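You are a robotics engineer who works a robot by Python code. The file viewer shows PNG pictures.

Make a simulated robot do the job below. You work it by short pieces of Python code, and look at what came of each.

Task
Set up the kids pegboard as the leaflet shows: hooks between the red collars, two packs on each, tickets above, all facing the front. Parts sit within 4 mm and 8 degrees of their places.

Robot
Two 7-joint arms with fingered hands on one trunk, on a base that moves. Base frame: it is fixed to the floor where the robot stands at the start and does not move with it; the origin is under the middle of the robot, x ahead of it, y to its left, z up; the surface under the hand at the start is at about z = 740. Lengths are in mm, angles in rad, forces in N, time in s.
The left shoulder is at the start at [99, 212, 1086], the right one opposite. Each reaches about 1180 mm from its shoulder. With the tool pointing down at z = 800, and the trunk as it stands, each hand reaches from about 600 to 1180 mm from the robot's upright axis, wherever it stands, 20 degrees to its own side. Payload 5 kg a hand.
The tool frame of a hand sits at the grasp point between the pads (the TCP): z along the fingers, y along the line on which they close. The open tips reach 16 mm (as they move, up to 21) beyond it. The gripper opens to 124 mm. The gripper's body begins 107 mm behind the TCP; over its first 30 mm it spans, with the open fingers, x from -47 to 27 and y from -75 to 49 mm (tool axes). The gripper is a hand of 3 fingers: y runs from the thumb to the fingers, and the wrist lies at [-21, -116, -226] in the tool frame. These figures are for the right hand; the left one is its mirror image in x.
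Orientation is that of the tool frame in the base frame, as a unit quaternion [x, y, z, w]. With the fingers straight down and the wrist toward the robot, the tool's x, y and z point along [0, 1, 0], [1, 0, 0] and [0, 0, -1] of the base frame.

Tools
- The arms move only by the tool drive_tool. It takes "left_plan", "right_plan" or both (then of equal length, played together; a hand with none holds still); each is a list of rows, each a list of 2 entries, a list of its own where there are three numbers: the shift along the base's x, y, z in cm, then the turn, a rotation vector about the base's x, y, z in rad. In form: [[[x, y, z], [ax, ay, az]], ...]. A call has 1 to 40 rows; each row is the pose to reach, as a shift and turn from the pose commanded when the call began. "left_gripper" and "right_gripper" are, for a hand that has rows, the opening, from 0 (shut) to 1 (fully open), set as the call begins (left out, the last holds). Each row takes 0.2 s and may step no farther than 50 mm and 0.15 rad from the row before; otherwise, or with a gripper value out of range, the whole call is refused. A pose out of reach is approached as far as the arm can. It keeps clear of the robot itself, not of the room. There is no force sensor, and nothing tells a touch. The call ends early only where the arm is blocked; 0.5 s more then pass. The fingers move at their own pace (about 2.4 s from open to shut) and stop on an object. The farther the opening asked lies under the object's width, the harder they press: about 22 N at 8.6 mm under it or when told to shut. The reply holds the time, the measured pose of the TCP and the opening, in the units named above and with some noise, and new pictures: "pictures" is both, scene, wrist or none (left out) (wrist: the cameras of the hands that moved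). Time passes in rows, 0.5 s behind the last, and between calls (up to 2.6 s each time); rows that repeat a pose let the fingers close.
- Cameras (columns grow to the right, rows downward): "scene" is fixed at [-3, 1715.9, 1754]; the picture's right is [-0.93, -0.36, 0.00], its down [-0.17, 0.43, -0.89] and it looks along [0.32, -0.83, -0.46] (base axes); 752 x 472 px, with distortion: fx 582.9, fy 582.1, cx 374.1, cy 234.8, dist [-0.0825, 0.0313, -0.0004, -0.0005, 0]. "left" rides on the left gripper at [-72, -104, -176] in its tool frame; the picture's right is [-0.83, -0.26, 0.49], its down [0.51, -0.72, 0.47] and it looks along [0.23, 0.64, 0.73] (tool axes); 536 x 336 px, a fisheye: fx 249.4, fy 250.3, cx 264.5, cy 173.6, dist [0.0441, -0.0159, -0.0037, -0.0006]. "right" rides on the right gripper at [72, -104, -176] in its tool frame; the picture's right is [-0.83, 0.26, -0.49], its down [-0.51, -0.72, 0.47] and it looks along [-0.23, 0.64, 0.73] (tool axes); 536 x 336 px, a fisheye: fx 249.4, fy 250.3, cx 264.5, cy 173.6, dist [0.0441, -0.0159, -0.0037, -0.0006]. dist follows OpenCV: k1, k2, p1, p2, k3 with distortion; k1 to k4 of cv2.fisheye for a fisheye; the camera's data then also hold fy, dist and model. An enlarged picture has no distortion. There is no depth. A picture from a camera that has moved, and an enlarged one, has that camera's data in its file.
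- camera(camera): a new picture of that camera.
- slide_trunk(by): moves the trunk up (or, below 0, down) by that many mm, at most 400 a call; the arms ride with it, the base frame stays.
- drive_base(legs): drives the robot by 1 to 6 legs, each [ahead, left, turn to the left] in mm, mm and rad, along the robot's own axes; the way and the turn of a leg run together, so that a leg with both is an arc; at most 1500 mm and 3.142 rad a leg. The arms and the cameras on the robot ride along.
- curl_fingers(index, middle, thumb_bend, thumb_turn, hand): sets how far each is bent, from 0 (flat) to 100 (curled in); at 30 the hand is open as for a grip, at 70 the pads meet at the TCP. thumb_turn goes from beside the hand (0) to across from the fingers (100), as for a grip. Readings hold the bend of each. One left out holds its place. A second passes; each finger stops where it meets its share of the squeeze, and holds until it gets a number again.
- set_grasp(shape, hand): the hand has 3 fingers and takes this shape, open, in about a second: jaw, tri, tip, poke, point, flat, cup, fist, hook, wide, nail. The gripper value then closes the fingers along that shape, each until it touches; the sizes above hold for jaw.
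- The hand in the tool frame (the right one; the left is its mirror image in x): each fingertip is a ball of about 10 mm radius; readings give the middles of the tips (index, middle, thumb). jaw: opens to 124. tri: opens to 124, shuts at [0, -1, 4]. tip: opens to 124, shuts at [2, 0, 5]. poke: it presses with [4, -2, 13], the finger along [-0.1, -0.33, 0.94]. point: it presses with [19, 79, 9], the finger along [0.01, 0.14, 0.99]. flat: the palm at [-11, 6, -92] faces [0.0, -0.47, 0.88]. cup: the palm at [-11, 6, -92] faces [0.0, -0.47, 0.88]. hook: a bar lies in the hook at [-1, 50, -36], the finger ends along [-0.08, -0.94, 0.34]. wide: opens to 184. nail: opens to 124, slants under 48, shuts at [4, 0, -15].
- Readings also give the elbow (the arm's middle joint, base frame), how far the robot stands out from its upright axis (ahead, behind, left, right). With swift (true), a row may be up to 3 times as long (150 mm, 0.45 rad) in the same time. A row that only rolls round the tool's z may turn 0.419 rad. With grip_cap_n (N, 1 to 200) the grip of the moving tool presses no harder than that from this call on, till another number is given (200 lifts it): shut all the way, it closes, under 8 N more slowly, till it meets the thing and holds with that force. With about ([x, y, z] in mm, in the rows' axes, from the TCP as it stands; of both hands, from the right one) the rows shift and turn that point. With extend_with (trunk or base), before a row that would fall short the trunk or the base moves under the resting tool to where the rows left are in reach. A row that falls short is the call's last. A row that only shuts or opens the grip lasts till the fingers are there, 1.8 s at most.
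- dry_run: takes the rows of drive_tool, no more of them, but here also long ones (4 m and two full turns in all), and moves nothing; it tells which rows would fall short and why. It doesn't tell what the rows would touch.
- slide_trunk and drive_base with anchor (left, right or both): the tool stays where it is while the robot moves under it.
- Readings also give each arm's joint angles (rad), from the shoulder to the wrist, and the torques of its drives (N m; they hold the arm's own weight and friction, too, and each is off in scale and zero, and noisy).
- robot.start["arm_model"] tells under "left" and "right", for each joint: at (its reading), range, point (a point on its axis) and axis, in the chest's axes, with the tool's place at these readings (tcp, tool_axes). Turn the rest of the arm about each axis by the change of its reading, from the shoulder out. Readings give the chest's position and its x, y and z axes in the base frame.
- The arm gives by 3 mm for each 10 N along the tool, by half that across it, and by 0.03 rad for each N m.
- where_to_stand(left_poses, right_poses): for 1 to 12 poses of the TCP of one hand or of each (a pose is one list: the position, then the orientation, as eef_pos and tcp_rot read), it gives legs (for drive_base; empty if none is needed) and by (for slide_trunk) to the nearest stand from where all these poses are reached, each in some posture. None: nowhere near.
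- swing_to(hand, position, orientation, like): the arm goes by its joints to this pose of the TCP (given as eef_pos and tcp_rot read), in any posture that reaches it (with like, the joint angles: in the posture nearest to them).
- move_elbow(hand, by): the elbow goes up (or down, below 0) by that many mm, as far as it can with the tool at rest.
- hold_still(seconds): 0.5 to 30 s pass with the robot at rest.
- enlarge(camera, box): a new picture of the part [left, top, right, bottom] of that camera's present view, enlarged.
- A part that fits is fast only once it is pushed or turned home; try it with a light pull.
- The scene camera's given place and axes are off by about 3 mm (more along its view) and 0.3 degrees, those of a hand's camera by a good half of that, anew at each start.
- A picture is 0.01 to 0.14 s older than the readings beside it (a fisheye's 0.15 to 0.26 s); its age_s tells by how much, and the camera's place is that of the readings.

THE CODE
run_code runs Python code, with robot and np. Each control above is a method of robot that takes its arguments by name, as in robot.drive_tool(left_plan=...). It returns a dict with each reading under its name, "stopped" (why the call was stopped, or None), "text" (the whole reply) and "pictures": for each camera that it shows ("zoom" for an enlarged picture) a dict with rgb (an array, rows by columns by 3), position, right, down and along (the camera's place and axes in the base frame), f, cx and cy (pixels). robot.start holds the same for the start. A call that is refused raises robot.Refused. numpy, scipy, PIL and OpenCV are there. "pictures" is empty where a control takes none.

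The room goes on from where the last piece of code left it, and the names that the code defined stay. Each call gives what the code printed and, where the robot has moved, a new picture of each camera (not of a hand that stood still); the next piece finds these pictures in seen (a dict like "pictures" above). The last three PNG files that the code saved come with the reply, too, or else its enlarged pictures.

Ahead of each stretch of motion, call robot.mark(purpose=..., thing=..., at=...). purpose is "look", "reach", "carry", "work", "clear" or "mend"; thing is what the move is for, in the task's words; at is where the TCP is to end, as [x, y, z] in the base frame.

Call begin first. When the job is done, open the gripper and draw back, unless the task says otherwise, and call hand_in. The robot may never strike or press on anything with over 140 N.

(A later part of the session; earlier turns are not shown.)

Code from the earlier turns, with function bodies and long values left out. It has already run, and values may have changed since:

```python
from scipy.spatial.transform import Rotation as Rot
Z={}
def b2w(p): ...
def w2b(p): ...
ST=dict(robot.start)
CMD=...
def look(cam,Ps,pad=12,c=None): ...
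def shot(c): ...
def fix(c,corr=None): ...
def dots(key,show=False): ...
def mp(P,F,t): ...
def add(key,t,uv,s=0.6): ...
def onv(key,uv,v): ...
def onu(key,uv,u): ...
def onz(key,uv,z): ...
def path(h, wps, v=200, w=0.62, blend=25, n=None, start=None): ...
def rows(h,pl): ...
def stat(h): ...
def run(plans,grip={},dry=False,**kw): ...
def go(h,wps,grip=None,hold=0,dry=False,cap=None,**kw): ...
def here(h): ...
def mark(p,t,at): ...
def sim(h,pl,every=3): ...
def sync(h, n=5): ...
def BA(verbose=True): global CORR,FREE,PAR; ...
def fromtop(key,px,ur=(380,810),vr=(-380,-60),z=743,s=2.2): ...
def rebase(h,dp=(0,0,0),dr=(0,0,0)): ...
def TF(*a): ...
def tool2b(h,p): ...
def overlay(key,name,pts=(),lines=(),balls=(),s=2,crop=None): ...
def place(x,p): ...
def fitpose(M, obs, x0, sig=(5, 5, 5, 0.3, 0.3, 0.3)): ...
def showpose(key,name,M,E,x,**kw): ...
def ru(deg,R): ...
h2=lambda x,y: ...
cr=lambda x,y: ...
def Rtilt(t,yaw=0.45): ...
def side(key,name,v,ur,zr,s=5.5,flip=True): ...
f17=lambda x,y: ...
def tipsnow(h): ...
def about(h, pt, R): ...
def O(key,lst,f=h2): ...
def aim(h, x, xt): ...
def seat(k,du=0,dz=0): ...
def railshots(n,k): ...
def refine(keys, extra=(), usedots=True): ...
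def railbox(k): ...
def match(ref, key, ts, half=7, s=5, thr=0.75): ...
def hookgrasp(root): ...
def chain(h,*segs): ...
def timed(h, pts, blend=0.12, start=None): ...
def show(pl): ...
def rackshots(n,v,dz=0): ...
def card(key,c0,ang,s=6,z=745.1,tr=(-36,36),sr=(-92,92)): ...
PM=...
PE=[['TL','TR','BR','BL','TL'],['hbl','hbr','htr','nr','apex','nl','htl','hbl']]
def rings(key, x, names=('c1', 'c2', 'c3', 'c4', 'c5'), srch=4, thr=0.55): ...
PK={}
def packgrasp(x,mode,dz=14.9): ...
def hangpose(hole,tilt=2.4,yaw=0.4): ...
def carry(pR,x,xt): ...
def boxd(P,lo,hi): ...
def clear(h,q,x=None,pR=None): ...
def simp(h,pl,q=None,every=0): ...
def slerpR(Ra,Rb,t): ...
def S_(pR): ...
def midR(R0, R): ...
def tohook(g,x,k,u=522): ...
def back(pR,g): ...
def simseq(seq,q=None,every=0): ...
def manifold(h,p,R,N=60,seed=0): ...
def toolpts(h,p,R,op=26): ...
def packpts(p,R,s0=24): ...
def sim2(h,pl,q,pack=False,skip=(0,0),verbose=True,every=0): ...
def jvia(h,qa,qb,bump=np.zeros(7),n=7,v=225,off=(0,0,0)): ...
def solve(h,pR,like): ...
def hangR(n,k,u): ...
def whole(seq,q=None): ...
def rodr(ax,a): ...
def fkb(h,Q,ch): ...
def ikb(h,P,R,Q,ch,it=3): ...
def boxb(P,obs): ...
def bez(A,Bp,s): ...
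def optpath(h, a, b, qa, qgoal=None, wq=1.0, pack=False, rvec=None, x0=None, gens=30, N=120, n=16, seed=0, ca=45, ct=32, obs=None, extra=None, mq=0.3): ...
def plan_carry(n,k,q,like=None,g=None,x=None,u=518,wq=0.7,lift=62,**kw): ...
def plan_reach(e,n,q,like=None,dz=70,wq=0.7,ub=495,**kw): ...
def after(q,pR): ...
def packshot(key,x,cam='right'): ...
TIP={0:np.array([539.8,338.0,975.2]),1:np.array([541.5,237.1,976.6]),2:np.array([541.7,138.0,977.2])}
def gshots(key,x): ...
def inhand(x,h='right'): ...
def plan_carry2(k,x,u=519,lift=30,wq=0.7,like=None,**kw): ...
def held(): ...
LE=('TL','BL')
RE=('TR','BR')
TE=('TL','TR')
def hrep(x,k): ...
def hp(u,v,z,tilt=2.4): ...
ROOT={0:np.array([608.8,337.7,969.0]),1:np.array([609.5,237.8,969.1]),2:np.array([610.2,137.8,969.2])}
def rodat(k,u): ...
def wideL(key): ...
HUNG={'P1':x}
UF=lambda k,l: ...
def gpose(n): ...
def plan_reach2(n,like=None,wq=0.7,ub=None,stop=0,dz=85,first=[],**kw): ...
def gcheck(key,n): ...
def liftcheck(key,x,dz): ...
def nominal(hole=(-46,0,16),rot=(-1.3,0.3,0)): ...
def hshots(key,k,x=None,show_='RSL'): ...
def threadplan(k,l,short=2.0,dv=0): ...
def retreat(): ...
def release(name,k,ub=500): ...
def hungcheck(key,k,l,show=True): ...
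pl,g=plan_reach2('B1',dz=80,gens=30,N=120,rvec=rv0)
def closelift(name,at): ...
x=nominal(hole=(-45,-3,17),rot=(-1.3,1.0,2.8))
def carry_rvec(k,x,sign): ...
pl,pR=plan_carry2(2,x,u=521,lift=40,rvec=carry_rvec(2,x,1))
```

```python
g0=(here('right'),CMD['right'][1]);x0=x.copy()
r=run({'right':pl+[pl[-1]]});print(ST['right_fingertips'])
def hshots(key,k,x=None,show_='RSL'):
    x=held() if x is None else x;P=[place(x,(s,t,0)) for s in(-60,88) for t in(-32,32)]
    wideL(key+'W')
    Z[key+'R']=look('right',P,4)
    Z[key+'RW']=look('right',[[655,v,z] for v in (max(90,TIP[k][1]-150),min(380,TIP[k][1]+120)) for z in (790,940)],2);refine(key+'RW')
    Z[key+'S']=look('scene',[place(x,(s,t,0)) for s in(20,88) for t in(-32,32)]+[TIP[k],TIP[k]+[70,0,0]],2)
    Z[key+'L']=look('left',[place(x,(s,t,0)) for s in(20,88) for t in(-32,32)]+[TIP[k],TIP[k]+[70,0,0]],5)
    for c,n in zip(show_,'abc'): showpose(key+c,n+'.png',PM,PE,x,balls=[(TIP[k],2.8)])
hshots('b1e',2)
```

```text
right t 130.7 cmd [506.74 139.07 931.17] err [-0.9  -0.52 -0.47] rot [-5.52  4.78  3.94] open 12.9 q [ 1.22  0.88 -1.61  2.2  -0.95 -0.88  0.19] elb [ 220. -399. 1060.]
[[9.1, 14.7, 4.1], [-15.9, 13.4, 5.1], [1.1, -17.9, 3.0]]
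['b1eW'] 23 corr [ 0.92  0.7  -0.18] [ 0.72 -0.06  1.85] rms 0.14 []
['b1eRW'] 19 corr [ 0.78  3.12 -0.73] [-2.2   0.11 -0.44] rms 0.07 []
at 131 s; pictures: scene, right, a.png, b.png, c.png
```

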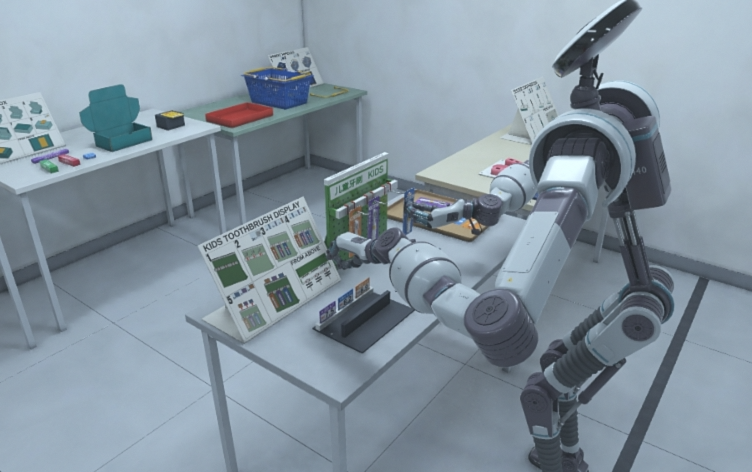

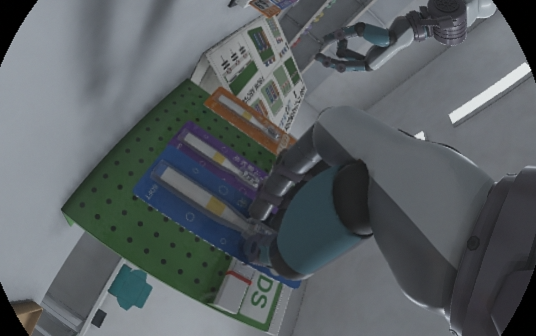

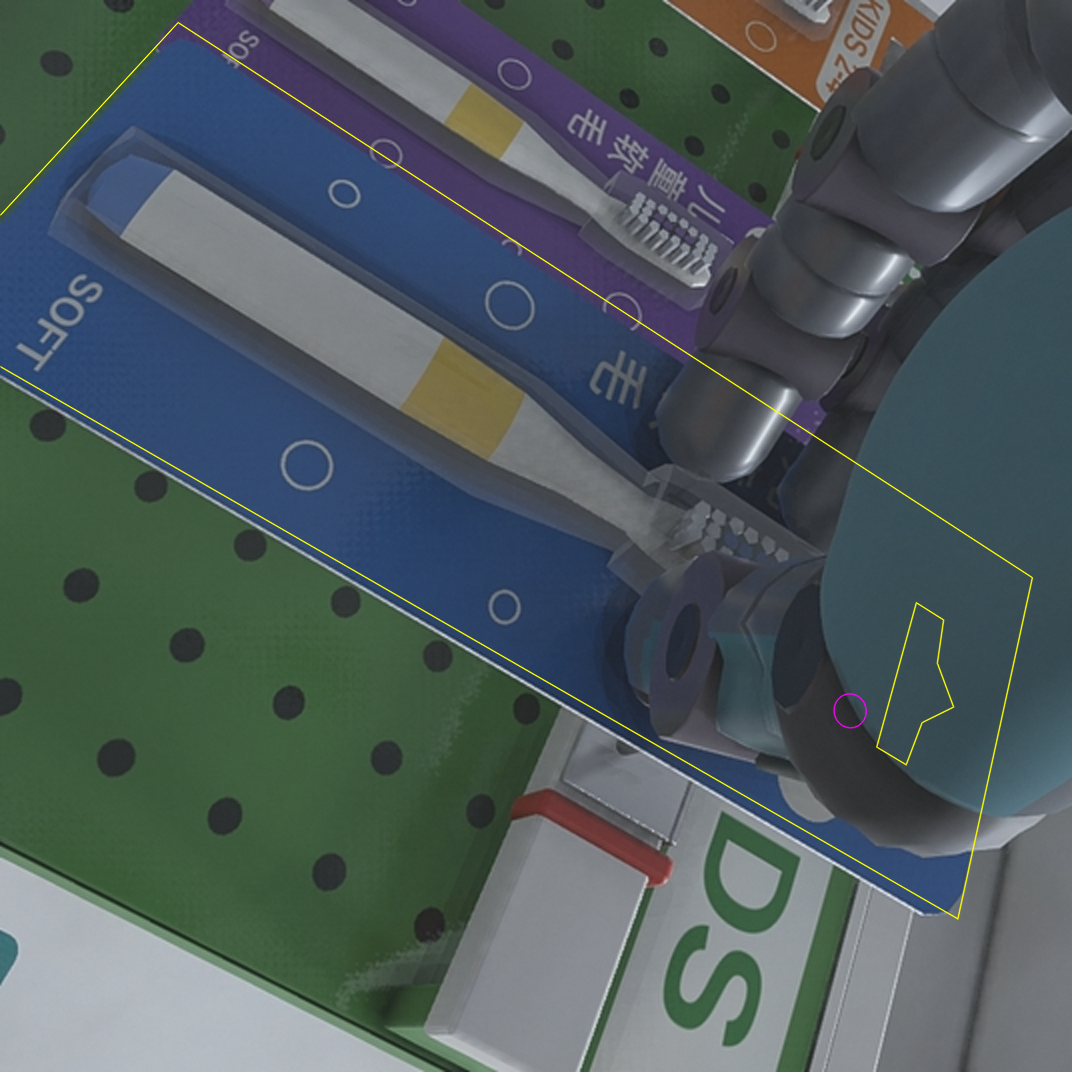

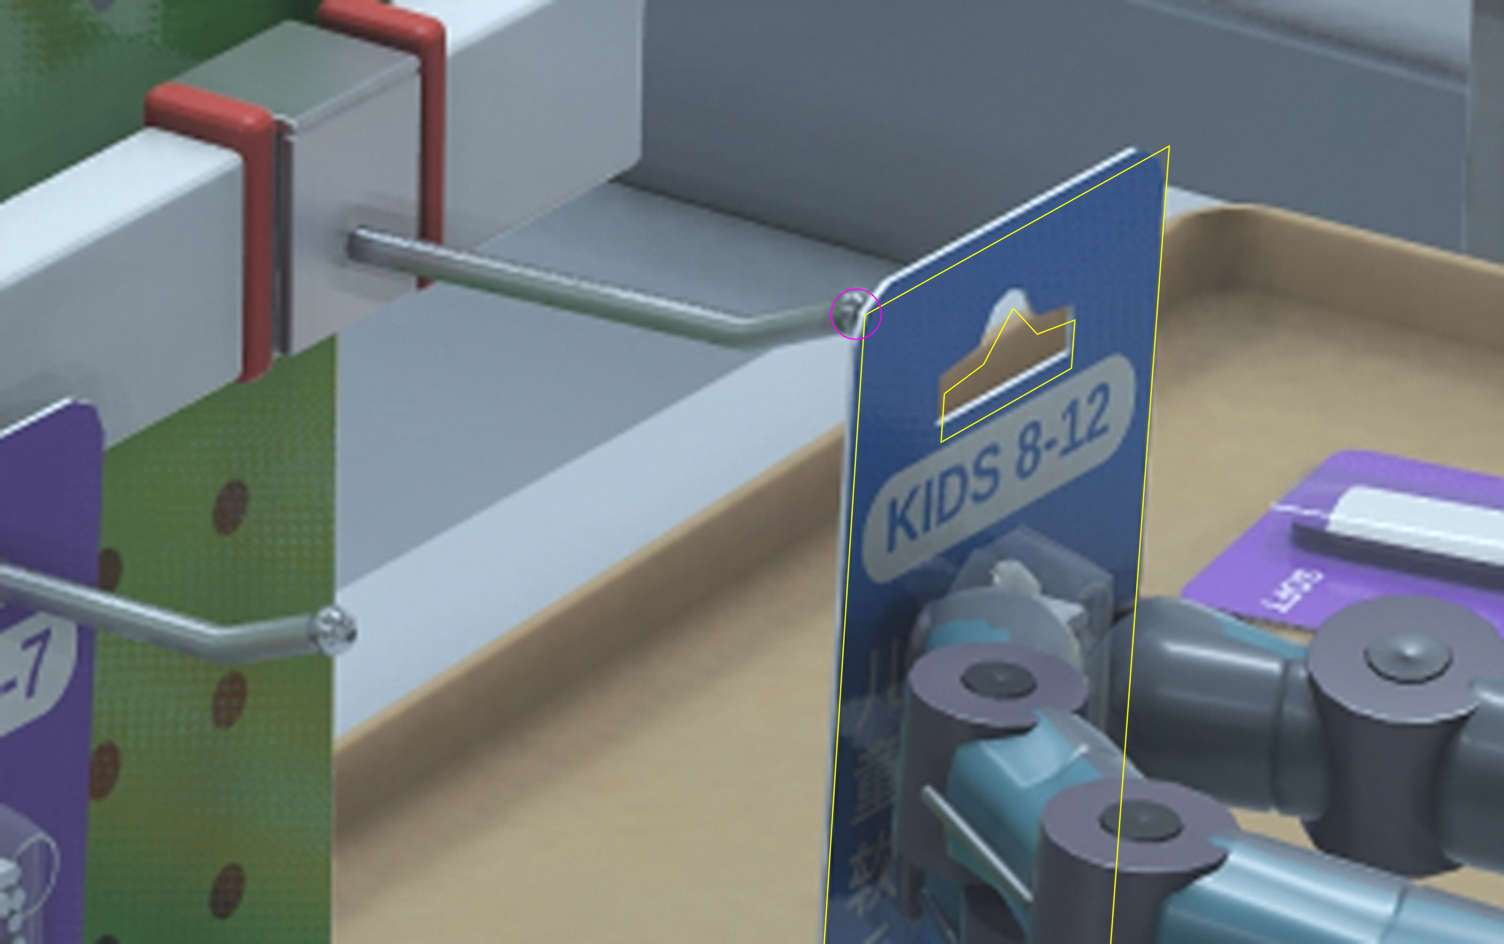

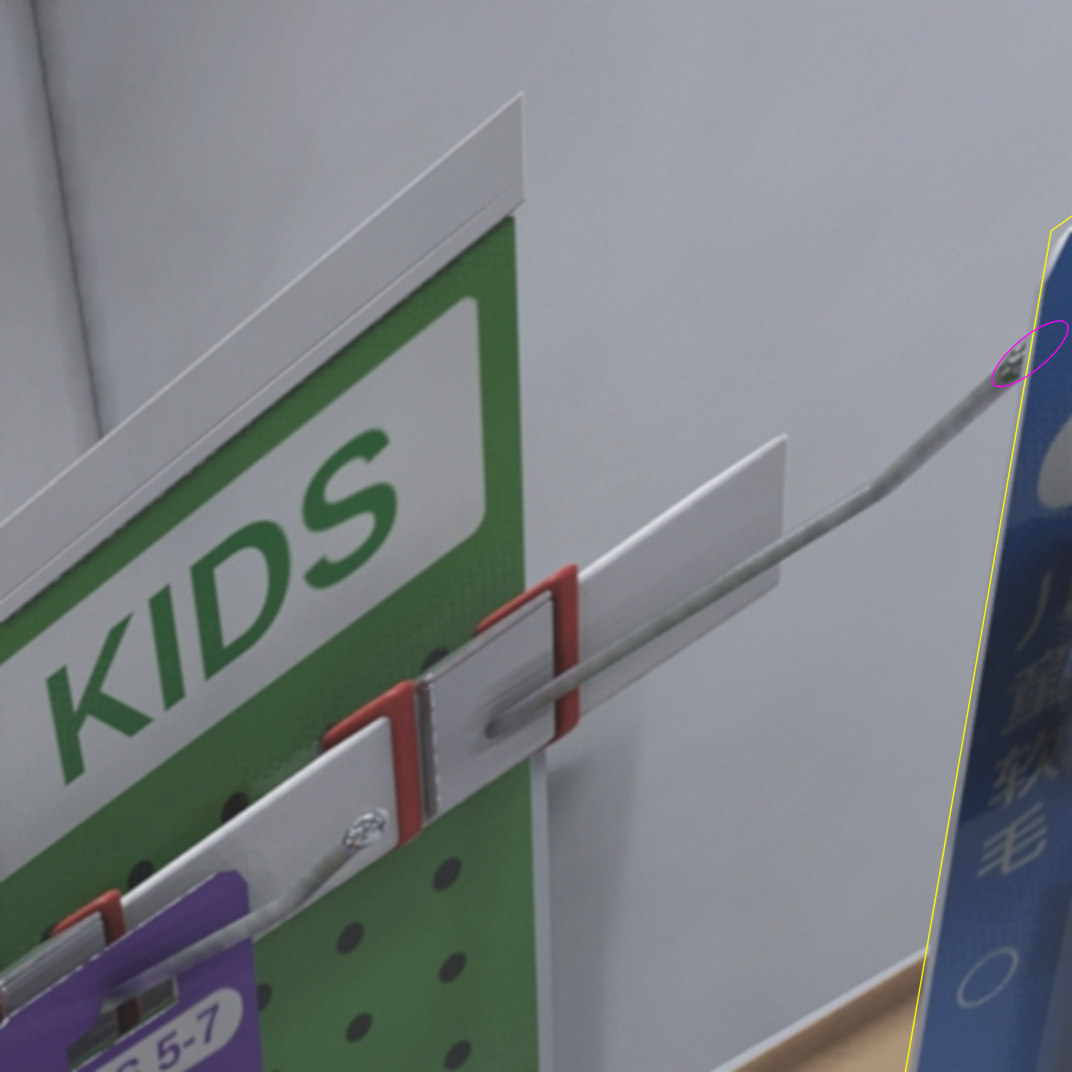

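```python
x=held()
ob=rings('b1eR',x,srch=5)+rings('b1eL',x,srch=4)+O('b1eS',[('hbl',(937,427)),('htl',(939,377)),('hbr',(1071,352)),('htr',(1073,306)),('apex',(1014,288)),(LE,(859,350)),(LE,(830,850)),(RE,(1165,200)),(RE,(1141,570)),(TE,(900,280)),(TE,(1130,156))])+O('b1eL',[(LE,(1042,300)),(LE,(916,1060))])
x=fitpose(PM,ob,x,sig=(9,9,9,.1,.1,.1));inhand(x);hrep(x,2)
g0=(here('right'),CMD['right'][1]);x0=x.copy();pl=threadplan(2,0,short=2.5)
for c,n in zip('RS','ab'): showpose('b1e'+c,n+'.png',PM,PE,x,balls=[(TIP[2],2.8)])
```

```text
pos [524.2  136.53 907.78] rot deg [  0.26 -91.59  -0.09] sd [0.27 0.27 0.25] [0.45 0.32 0.45] res [0.06 0.29 0.27 0.5  0.52 0.4  0.48 0.22 0.2  0.55 0.   0.23 0.11 0.01 0.29 0.36 0.5  0.11]
in hand: hole [-45.69  -4.77  18.32] rot [-1.02  1.82  3.  ]
hole [522.25 136.25 978.05] hang [522.14 136.23 982.05] tip [541.7 138.  977.2] tilt 1.6 roll -0.2 yaw 0.1
13 rows [(510, 139, 931), (516, 140, 931), (521, 141, 931), (526, 141, 931), (531, 141, 930), (536, 141, 928), (542, 141, 926), (550, 140, 925), (560, 140, 924), (569, 140, 923), (573, 140, 922), (575, 140, 921), (575, 140, 920)]
at 131 s; pictures: a.png, b.png
```

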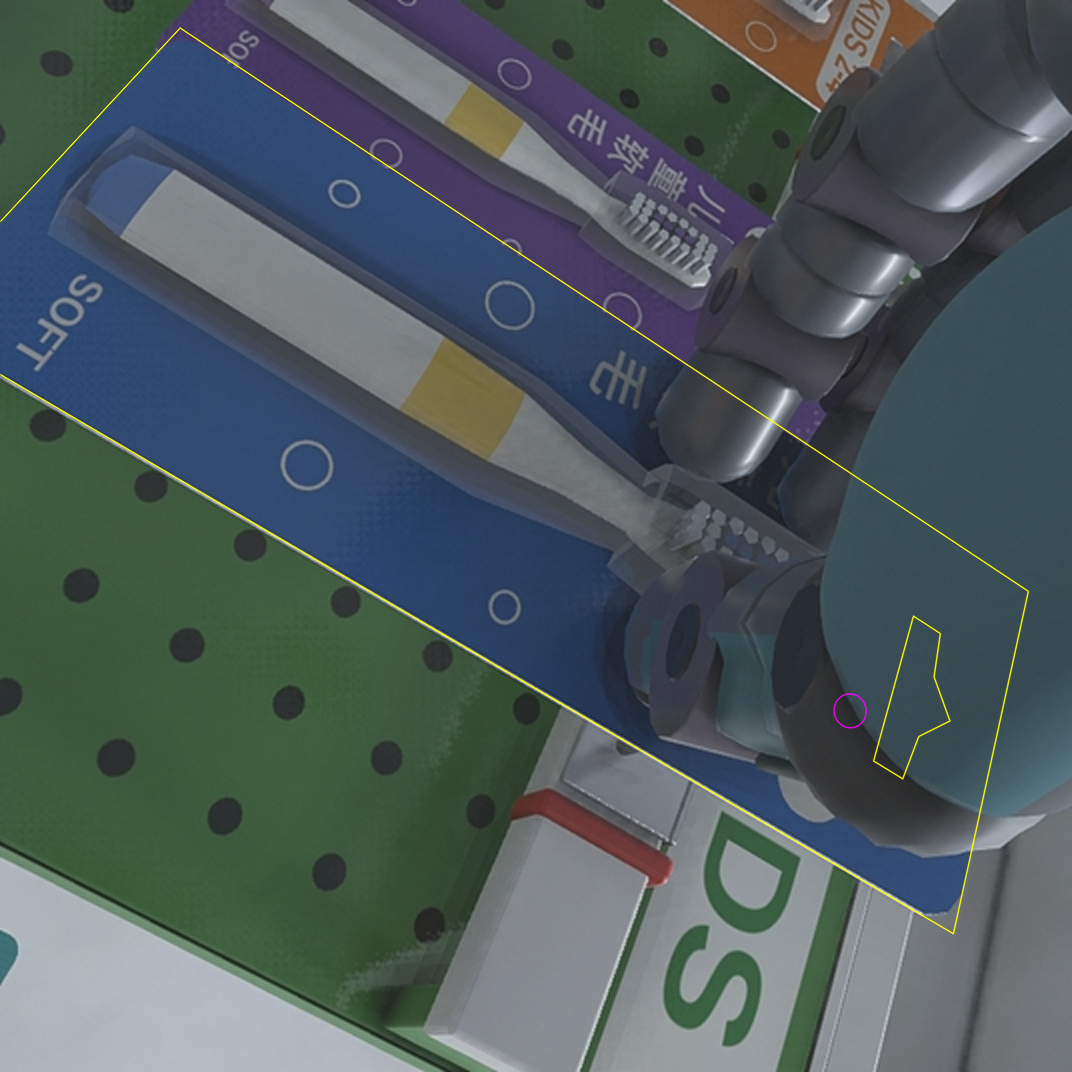

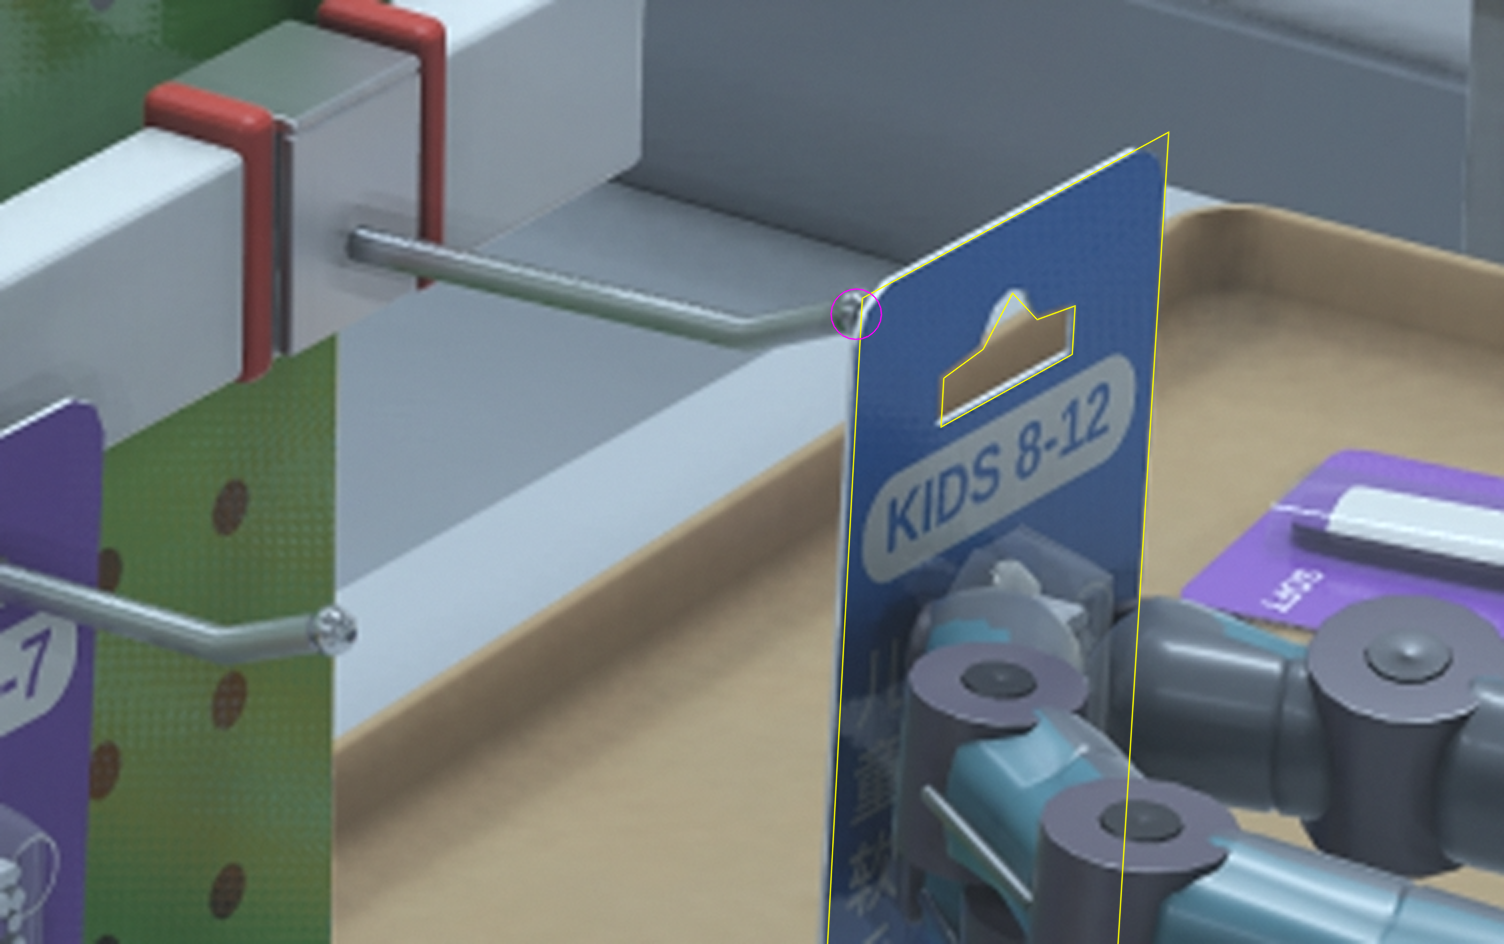

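```python
def threadplan(k,l,short=2.5,dv=-0.5,low=3.6):
    t=TIP[k];uf=UF(k,l)-short;ra=rodat(k,t[0]+15);rb=rodat(k,uf)
    W=[(hp(t[0]-8,t[1]+dv,t[2]+0.4),30),(hp(t[0]+1,t[1]+dv,t[2]+0.4),25),(hp(ra[0],ra[1]+dv,ra[2]+1.2),30),(hp(uf-2,rb[1]+dv,rb[2]+0.2),50),(hp(uf,rb[1]+dv,rb[2]-1.2),12),(hp(uf,rb[1]+dv,rb[2]-low),12)]
    pl=timed('right',[(a[0],a[1],v) for a,v in W],blend=0.08);show(pl);return pl
pl=threadplan(2,0)
r=run({'right':pl+[pl[-1]]});hshots('b1g',2)
```

```text
13 rows [(510, 139, 931), (516, 140, 931), (521, 140, 931), (526, 140, 930), (532, 140, 929), (537, 140, 927), (544, 140, 925), (553, 140, 924), (563, 140, 924), (571, 140, 923), (575, 140, 922), (575, 140, 920), (575, 140, 919)]
right t 133.6 cmd [575.5  139.92 919.23] err [-0.49 -0.22  1.97] rot [-2.22  1.73 -0.69] open 12.9 q [ 1.26  0.84 -1.58  2.04 -0.96 -0.79  0.28] elb [ 238. -384. 1059.]
['b1gW'] 17 corr [ 0.95  0.79 -0.07] [ 0.59 -0.    1.48] rms 0.12 []
['b1gRW'] 19 corr [0.9  0.79 0.74] [-2.73  1.3  -1.02] rms 0.09 []
at 134 s; pictures: scene, right, a.png, b.png, c.png
```

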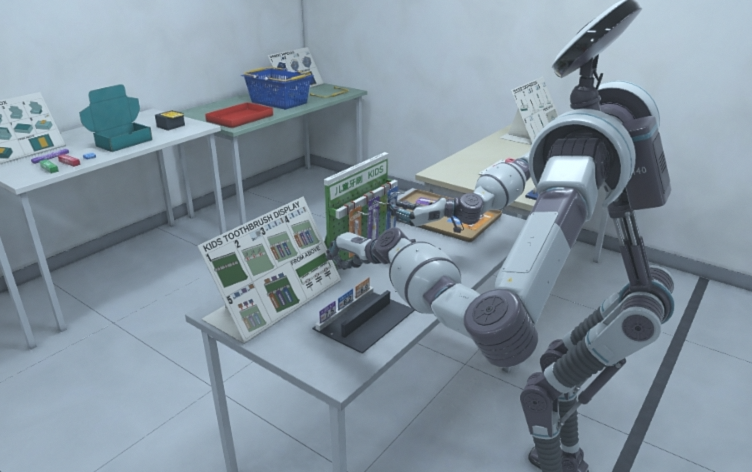

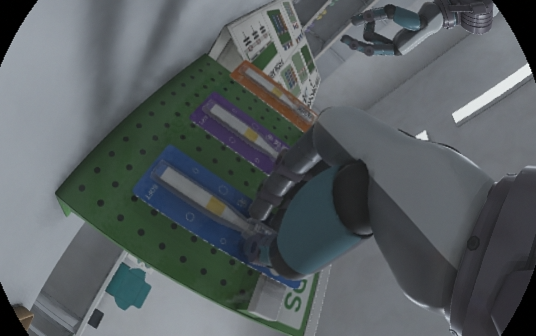

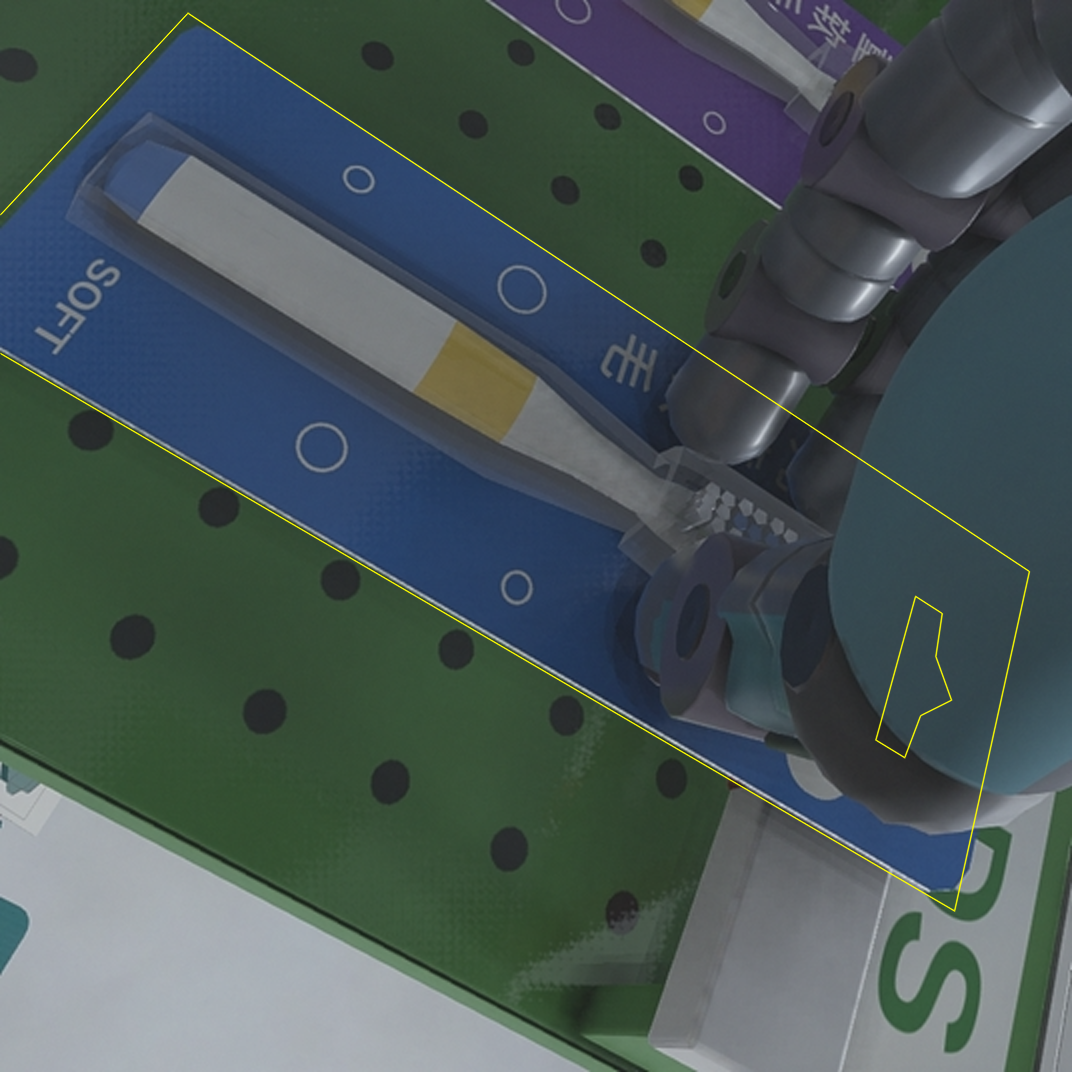

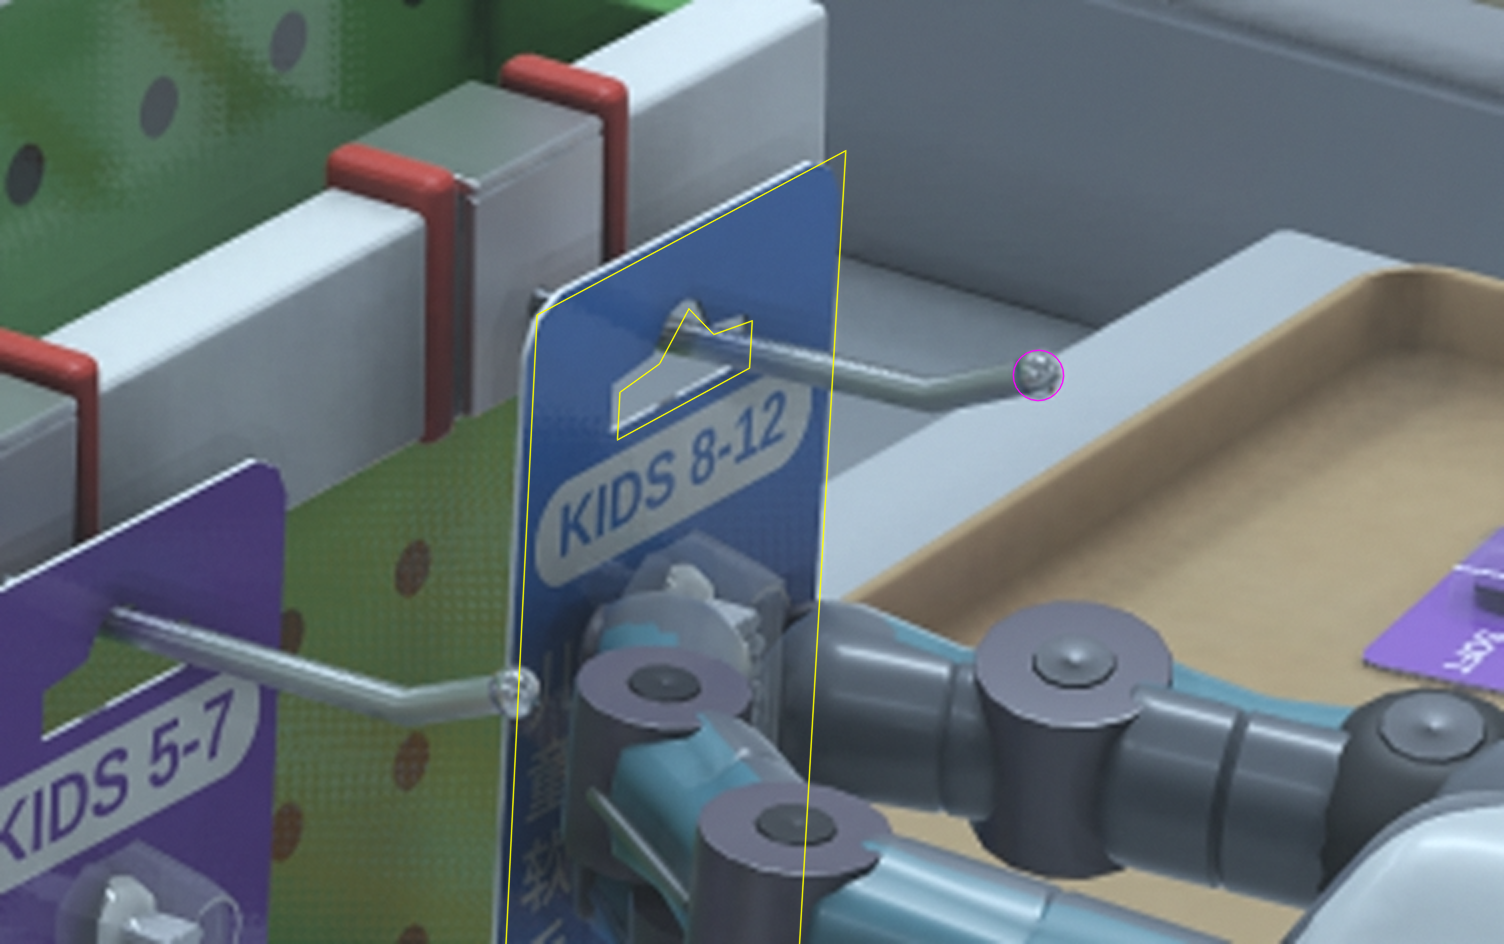

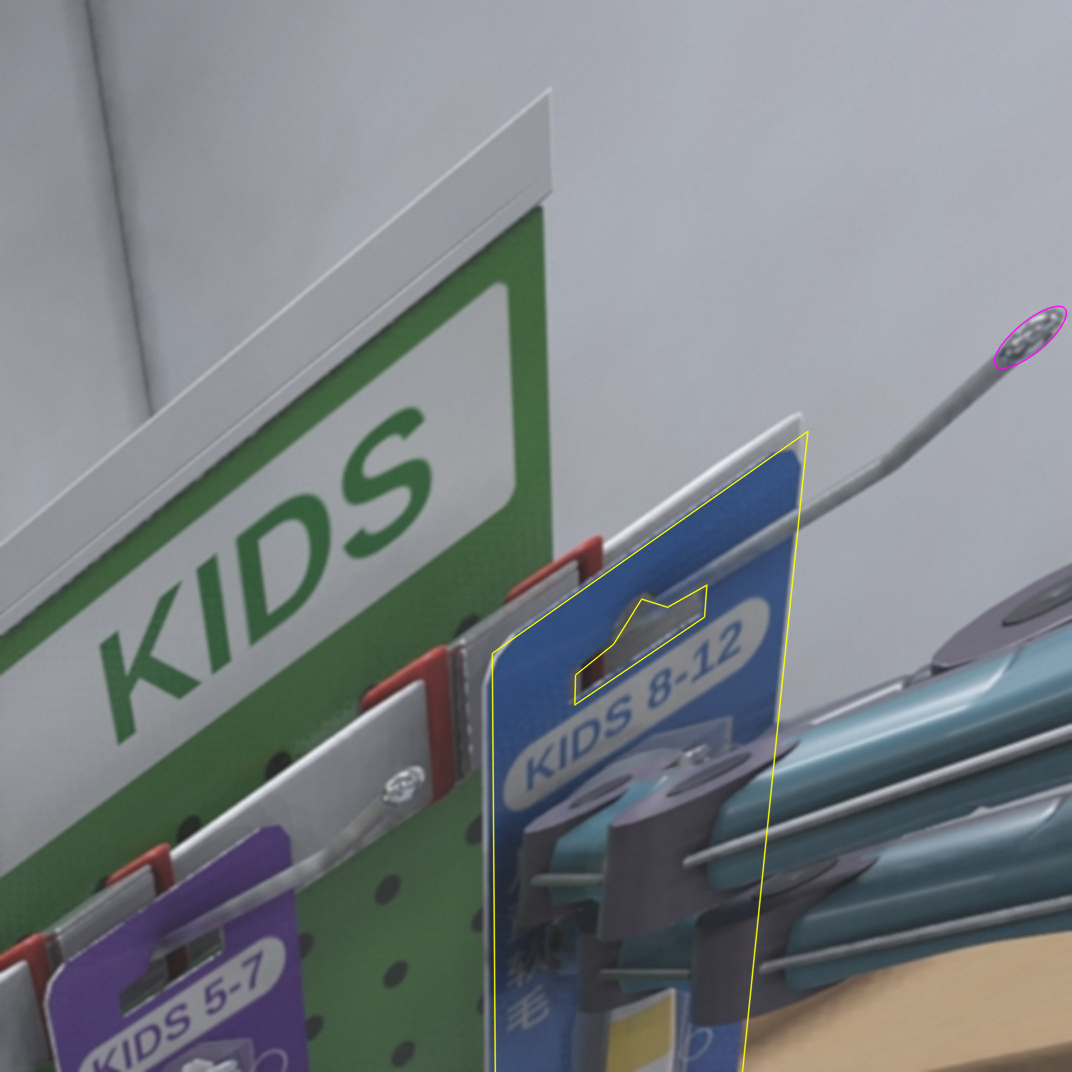

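```python
G=here('right')+[-0.2,0,-1.5]
r=run({'right':[(b2w(G),CMD['right'][1])]})
r=release('first blue pack',2)
HUNG['B1']=hungcheck('b1h',2,0)
```

```text
right t 134.1 cmd [575.3  139.92 917.73] err [-0.54 -0.09  0.67] rot [-2.6   4.53 -0.78] open 12.9 q [ 1.26  0.84 -1.58  2.04 -0.97 -0.79  0.29] elb [ 235. -383. 1060.]
6 rows [(575, 140, 918), (571, 140, 918), (554, 140, 918), (526, 140, 918), (505, 140, 918), (500, 140, 918)]
right t 136.7 cmd [500.   139.92 917.73] err [-0.7  -1.42 -0.23] rot [-2.6   4.53 -0.78] open 28.0 q [ 1.19  0.87 -1.62  2.18 -1.   -0.89  0.21] elb [ 215. -396. 1046.]
['b1hW'] 16 corr [0.68 0.34 0.36] [ 0.43 -0.02  1.49] rms 0.13 []
scene ['c2', 'c3', 'c5']
left ['c2', 'c3', 'c5']
['b1hR'] 11 corr [ 1.34  3.37 -0.15] [-2.12  0.42 -0.13] rms 0.06 []
right ['c1', 'c2', 'c3', 'c4', 'c5']
pos [594.52 138.45 893.72] rot deg [  0.34 -92.4    0.22] sd [0.39 0.22 0.18] [0.92 0.95 0.83] res [0.12 0.17 0.2  0.29 0.14 0.2  0.19 0.07 0.17 0.25 0.16]
hole [591.58 138.34 963.96] hang [591.41 138.33 967.96] tip [541.7 138.  977.2] tilt 2.4 roll -0.1 yaw 0.4
centre minus nominal [-1.28  0.63 -0.34]
at 137 s; pictures: scene, right, a.png, b.png, c.png
```

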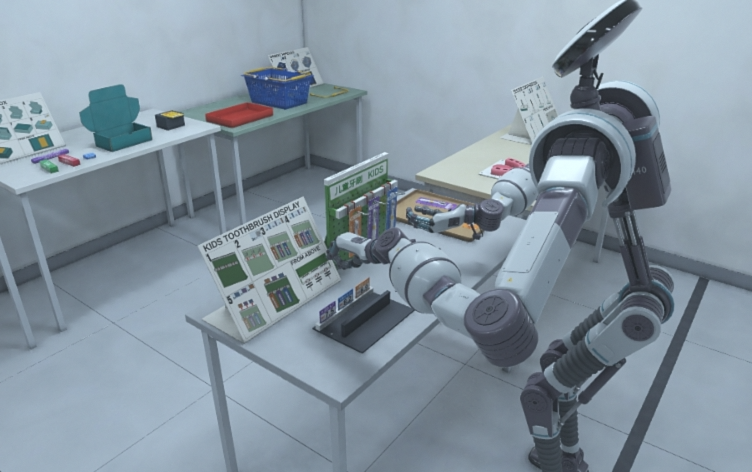

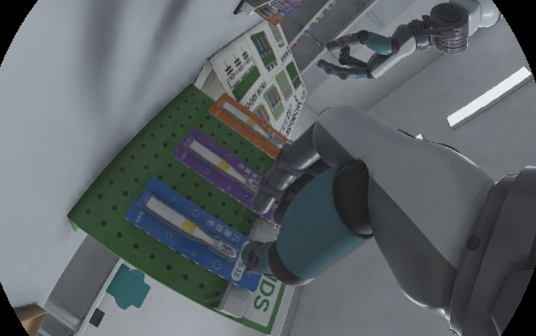

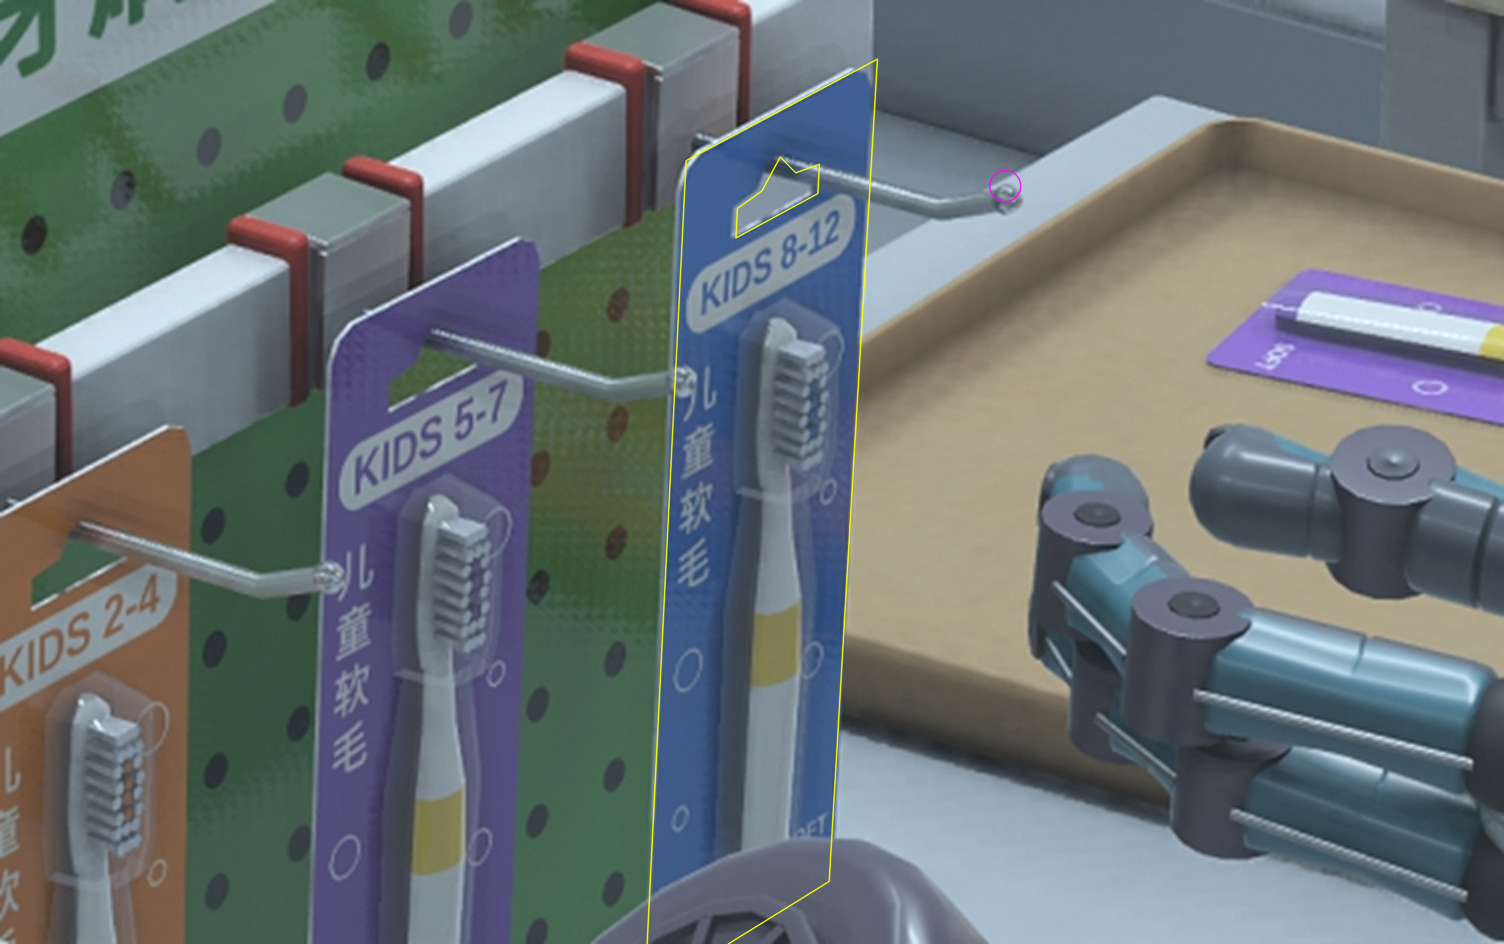

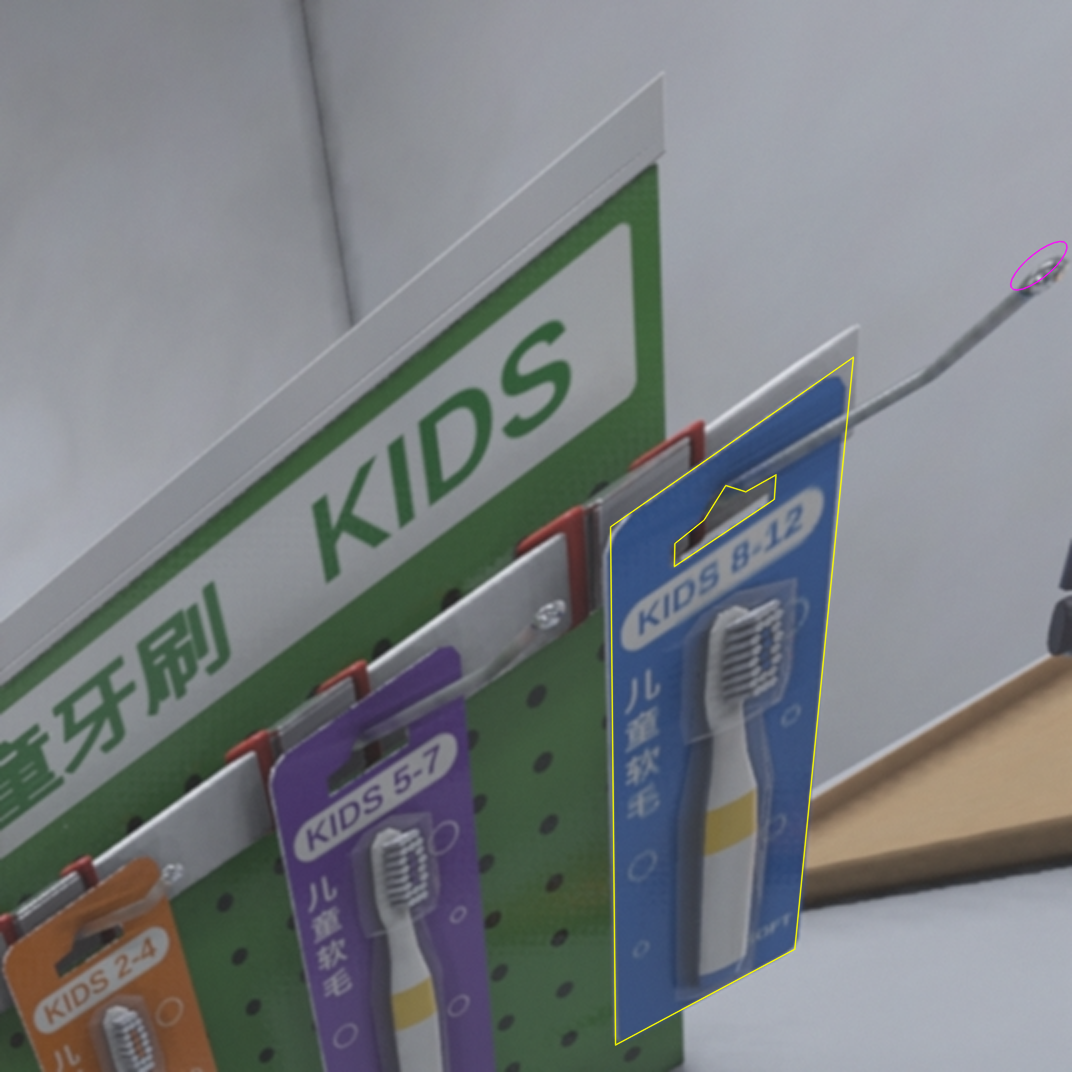

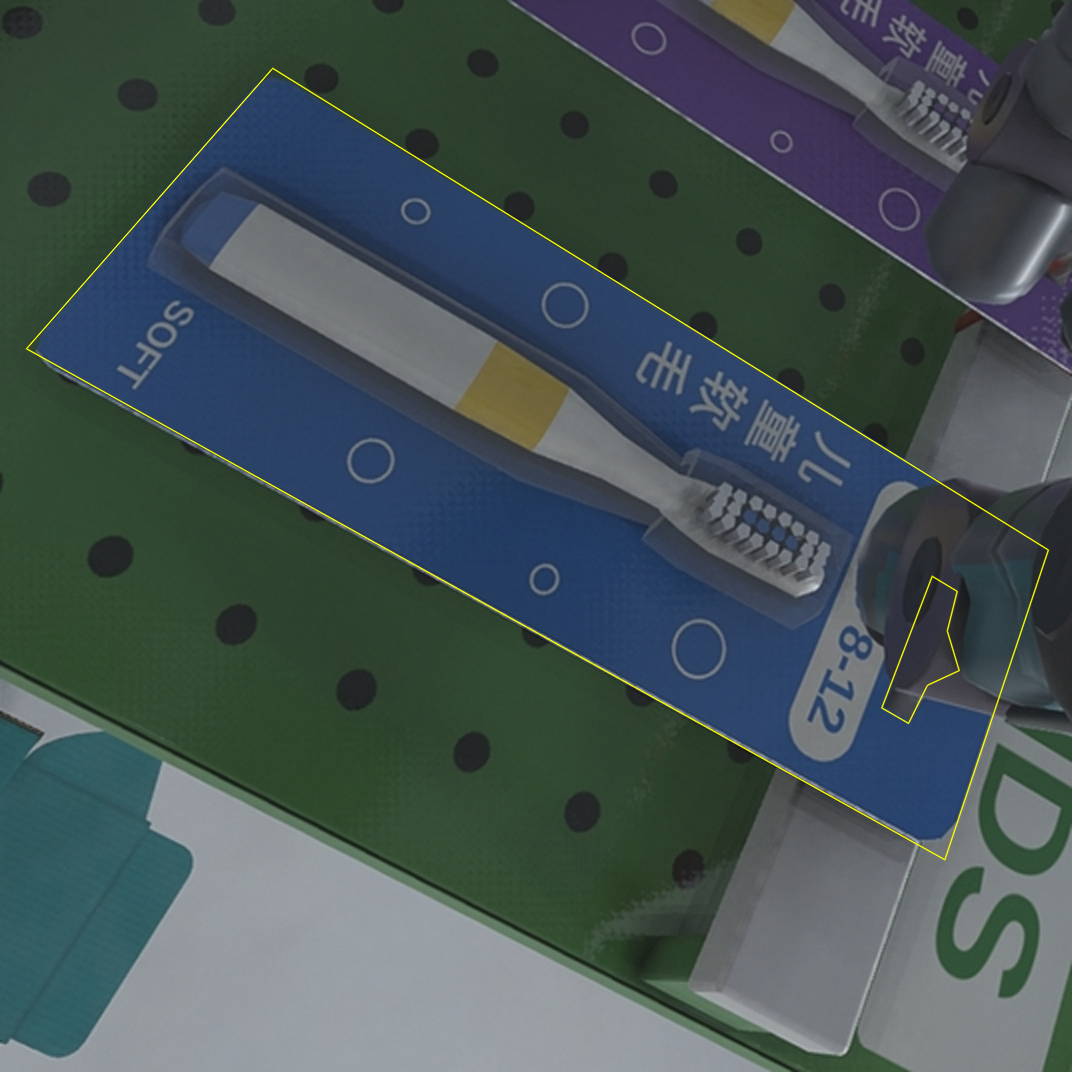

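```python
for k,(s_,l_) in {2:((1007,197),(1043,275)),1:((683,381),(549,615)),0:((328,577),(172,872))}.items():
    p,e_=TF('b1hS',h2(*s_),'b1hL',h2(*l_));print(k,p,e_,TIP[k])
TIP={0:np.array([539.8,338.1,974.8]),1:np.array([540.9,237.3,974.2]),2:np.array([541.5,138.0,975.0])}
for k in ROOT: ROOT[k][2]=968.6
for n,k in (('P1',1),('O1',0)): HUNG[n]=hungcheck('chk'+n,k,0,show=False)
for key in ('O2a',):
    pass
Z['o2S']=look('scene',[place(PK[n],(s,t,0)) for s in(-86,88) for t in(-32,32) for n in('O2','B2')],2)
for n in ('O2','B2'):
    ob=rings('o2S',PK[n],thr=0.45);print(n,len(ob),PK[n][:3])
    if len(ob)>1: fitpose(PM,ob,PK[n],sig=(9,9,.1,.003,.003,.1))
overlay('o2S','a.png',lines=[[place(PK[n],PM[a]) for a in l] for l in PE for n in('O2','B2')])
pl,g=plan_reach2('O2')
```

```text
2 [541.43 137.4  974.84] [0.1 0.1] [541.7 138.  977.2]
1 [540.23 237.65 974.59] [0. 0.] [541.5 237.1 976.6]
0 [540.01 337.83 974.67] [0.3 0.3] [539.8 338.  975.2]
['chkP1W'] 17 corr [0.55 0.5  0.38] [ 0.48 -0.    1.45] rms 0.13 []
scene ['c2', 'c3', 'c4', 'c5']
left ['c1', 'c2', 'c3', 'c4', 'c5']
['chkP1R'] 9 corr [ 0.88  3.2  -0.41] [-2.08  0.47 -0.42] rms 0.08 []
right ['c1', 'c2', 'c3', 'c4', 'c5']
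pos [596.99 238.43 893.63] rot deg [  0.07 -92.24  -1.1 ] sd [0.28 0.21 0.17] [0.6  0.54 0.56] res [0.21 0.2  0.11 0.29 0.15 0.34 0.2  0.34 0.19 0.21 0.04 0.29 0.27 0.22]
hole [594.24 237.55 963.87] hang [594.08 237.5  967.86] tip [540.9 237.3 974.2] tilt 2.2 roll -0.7 yaw -0.6
centre minus nominal [ 1.9   0.61 -0.44]
['chkO1W'] 16 corr [0.73 0.61 0.32] [ 0.44 -0.02  1.31] rms 0.14 []
scene ['c2']
left ['c1', 'c2', 'c3', 'c4', 'c5']
['chkO1R'] 5 corr [1.1  5.42 0.42] [-0.93  0.32 -0.1 ] rms 0.05 []
right ['c1', 'c2', 'c3', 'c4', 'c5']
pos [594.99 338.79 893.54] rot deg [ -0.2  -92.08  -0.1 ] sd [0.32 0.22 0.18] [0.74 0.64 0.7 ] res [0.29 0.18 0.3  0.09 0.51 0.2  0.17 0.08 0.31 0.11 0.42]
hole [592.44 338.86 963.79] hang [592.29 338.87 967.79] tip [539.8 338.1 974.8] tilt 2.1 roll 0.1 yaw -0.2
centre minus nominal [ 0.59  1.07 -0.53]
O2 0 [ 454.2 -261.5  745.1]
B2 0 [ 526.4  -267.    745.12]
  cost 6.8 margin 0.30 arm 66 tool 33 x [ 0.64 -1.08 -0.7   0.79  0.64 -0.34  0.29  0.26 -0.27 -0.01  0.02  0.1 ]
n 24 err 0.0 margin 0.30 dq 0.13 | arm 66 cam-table r1 | tool 35 fing-packs r3 q [ 1.04  1.47 -1.3   2.04  0.43 -0.66  1.24] elb [  46. -542. 1225.]
24 rows [(502, 127, 913), (507, 104, 904), (512, 78, 895), (517, 53, 886), (521, 28, 877), (525, 5, 869), (529, -18, 861), (531, -41, 854), (532, -62, 849), (531, -84, 845), (528, -106, 842), (522, -129, 840), (514, -153, 840), (503, -179, 841), (491, -208, 842), (477, -238, 844), (463, -268, 844), (456, -284, 830), (455, -286, 804), (455, -286, 783), (455, -286, 772), (455, -286, 766), (455, -286, 762), (455, -286, 762)]
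at 137 s; pictures: a.png
```

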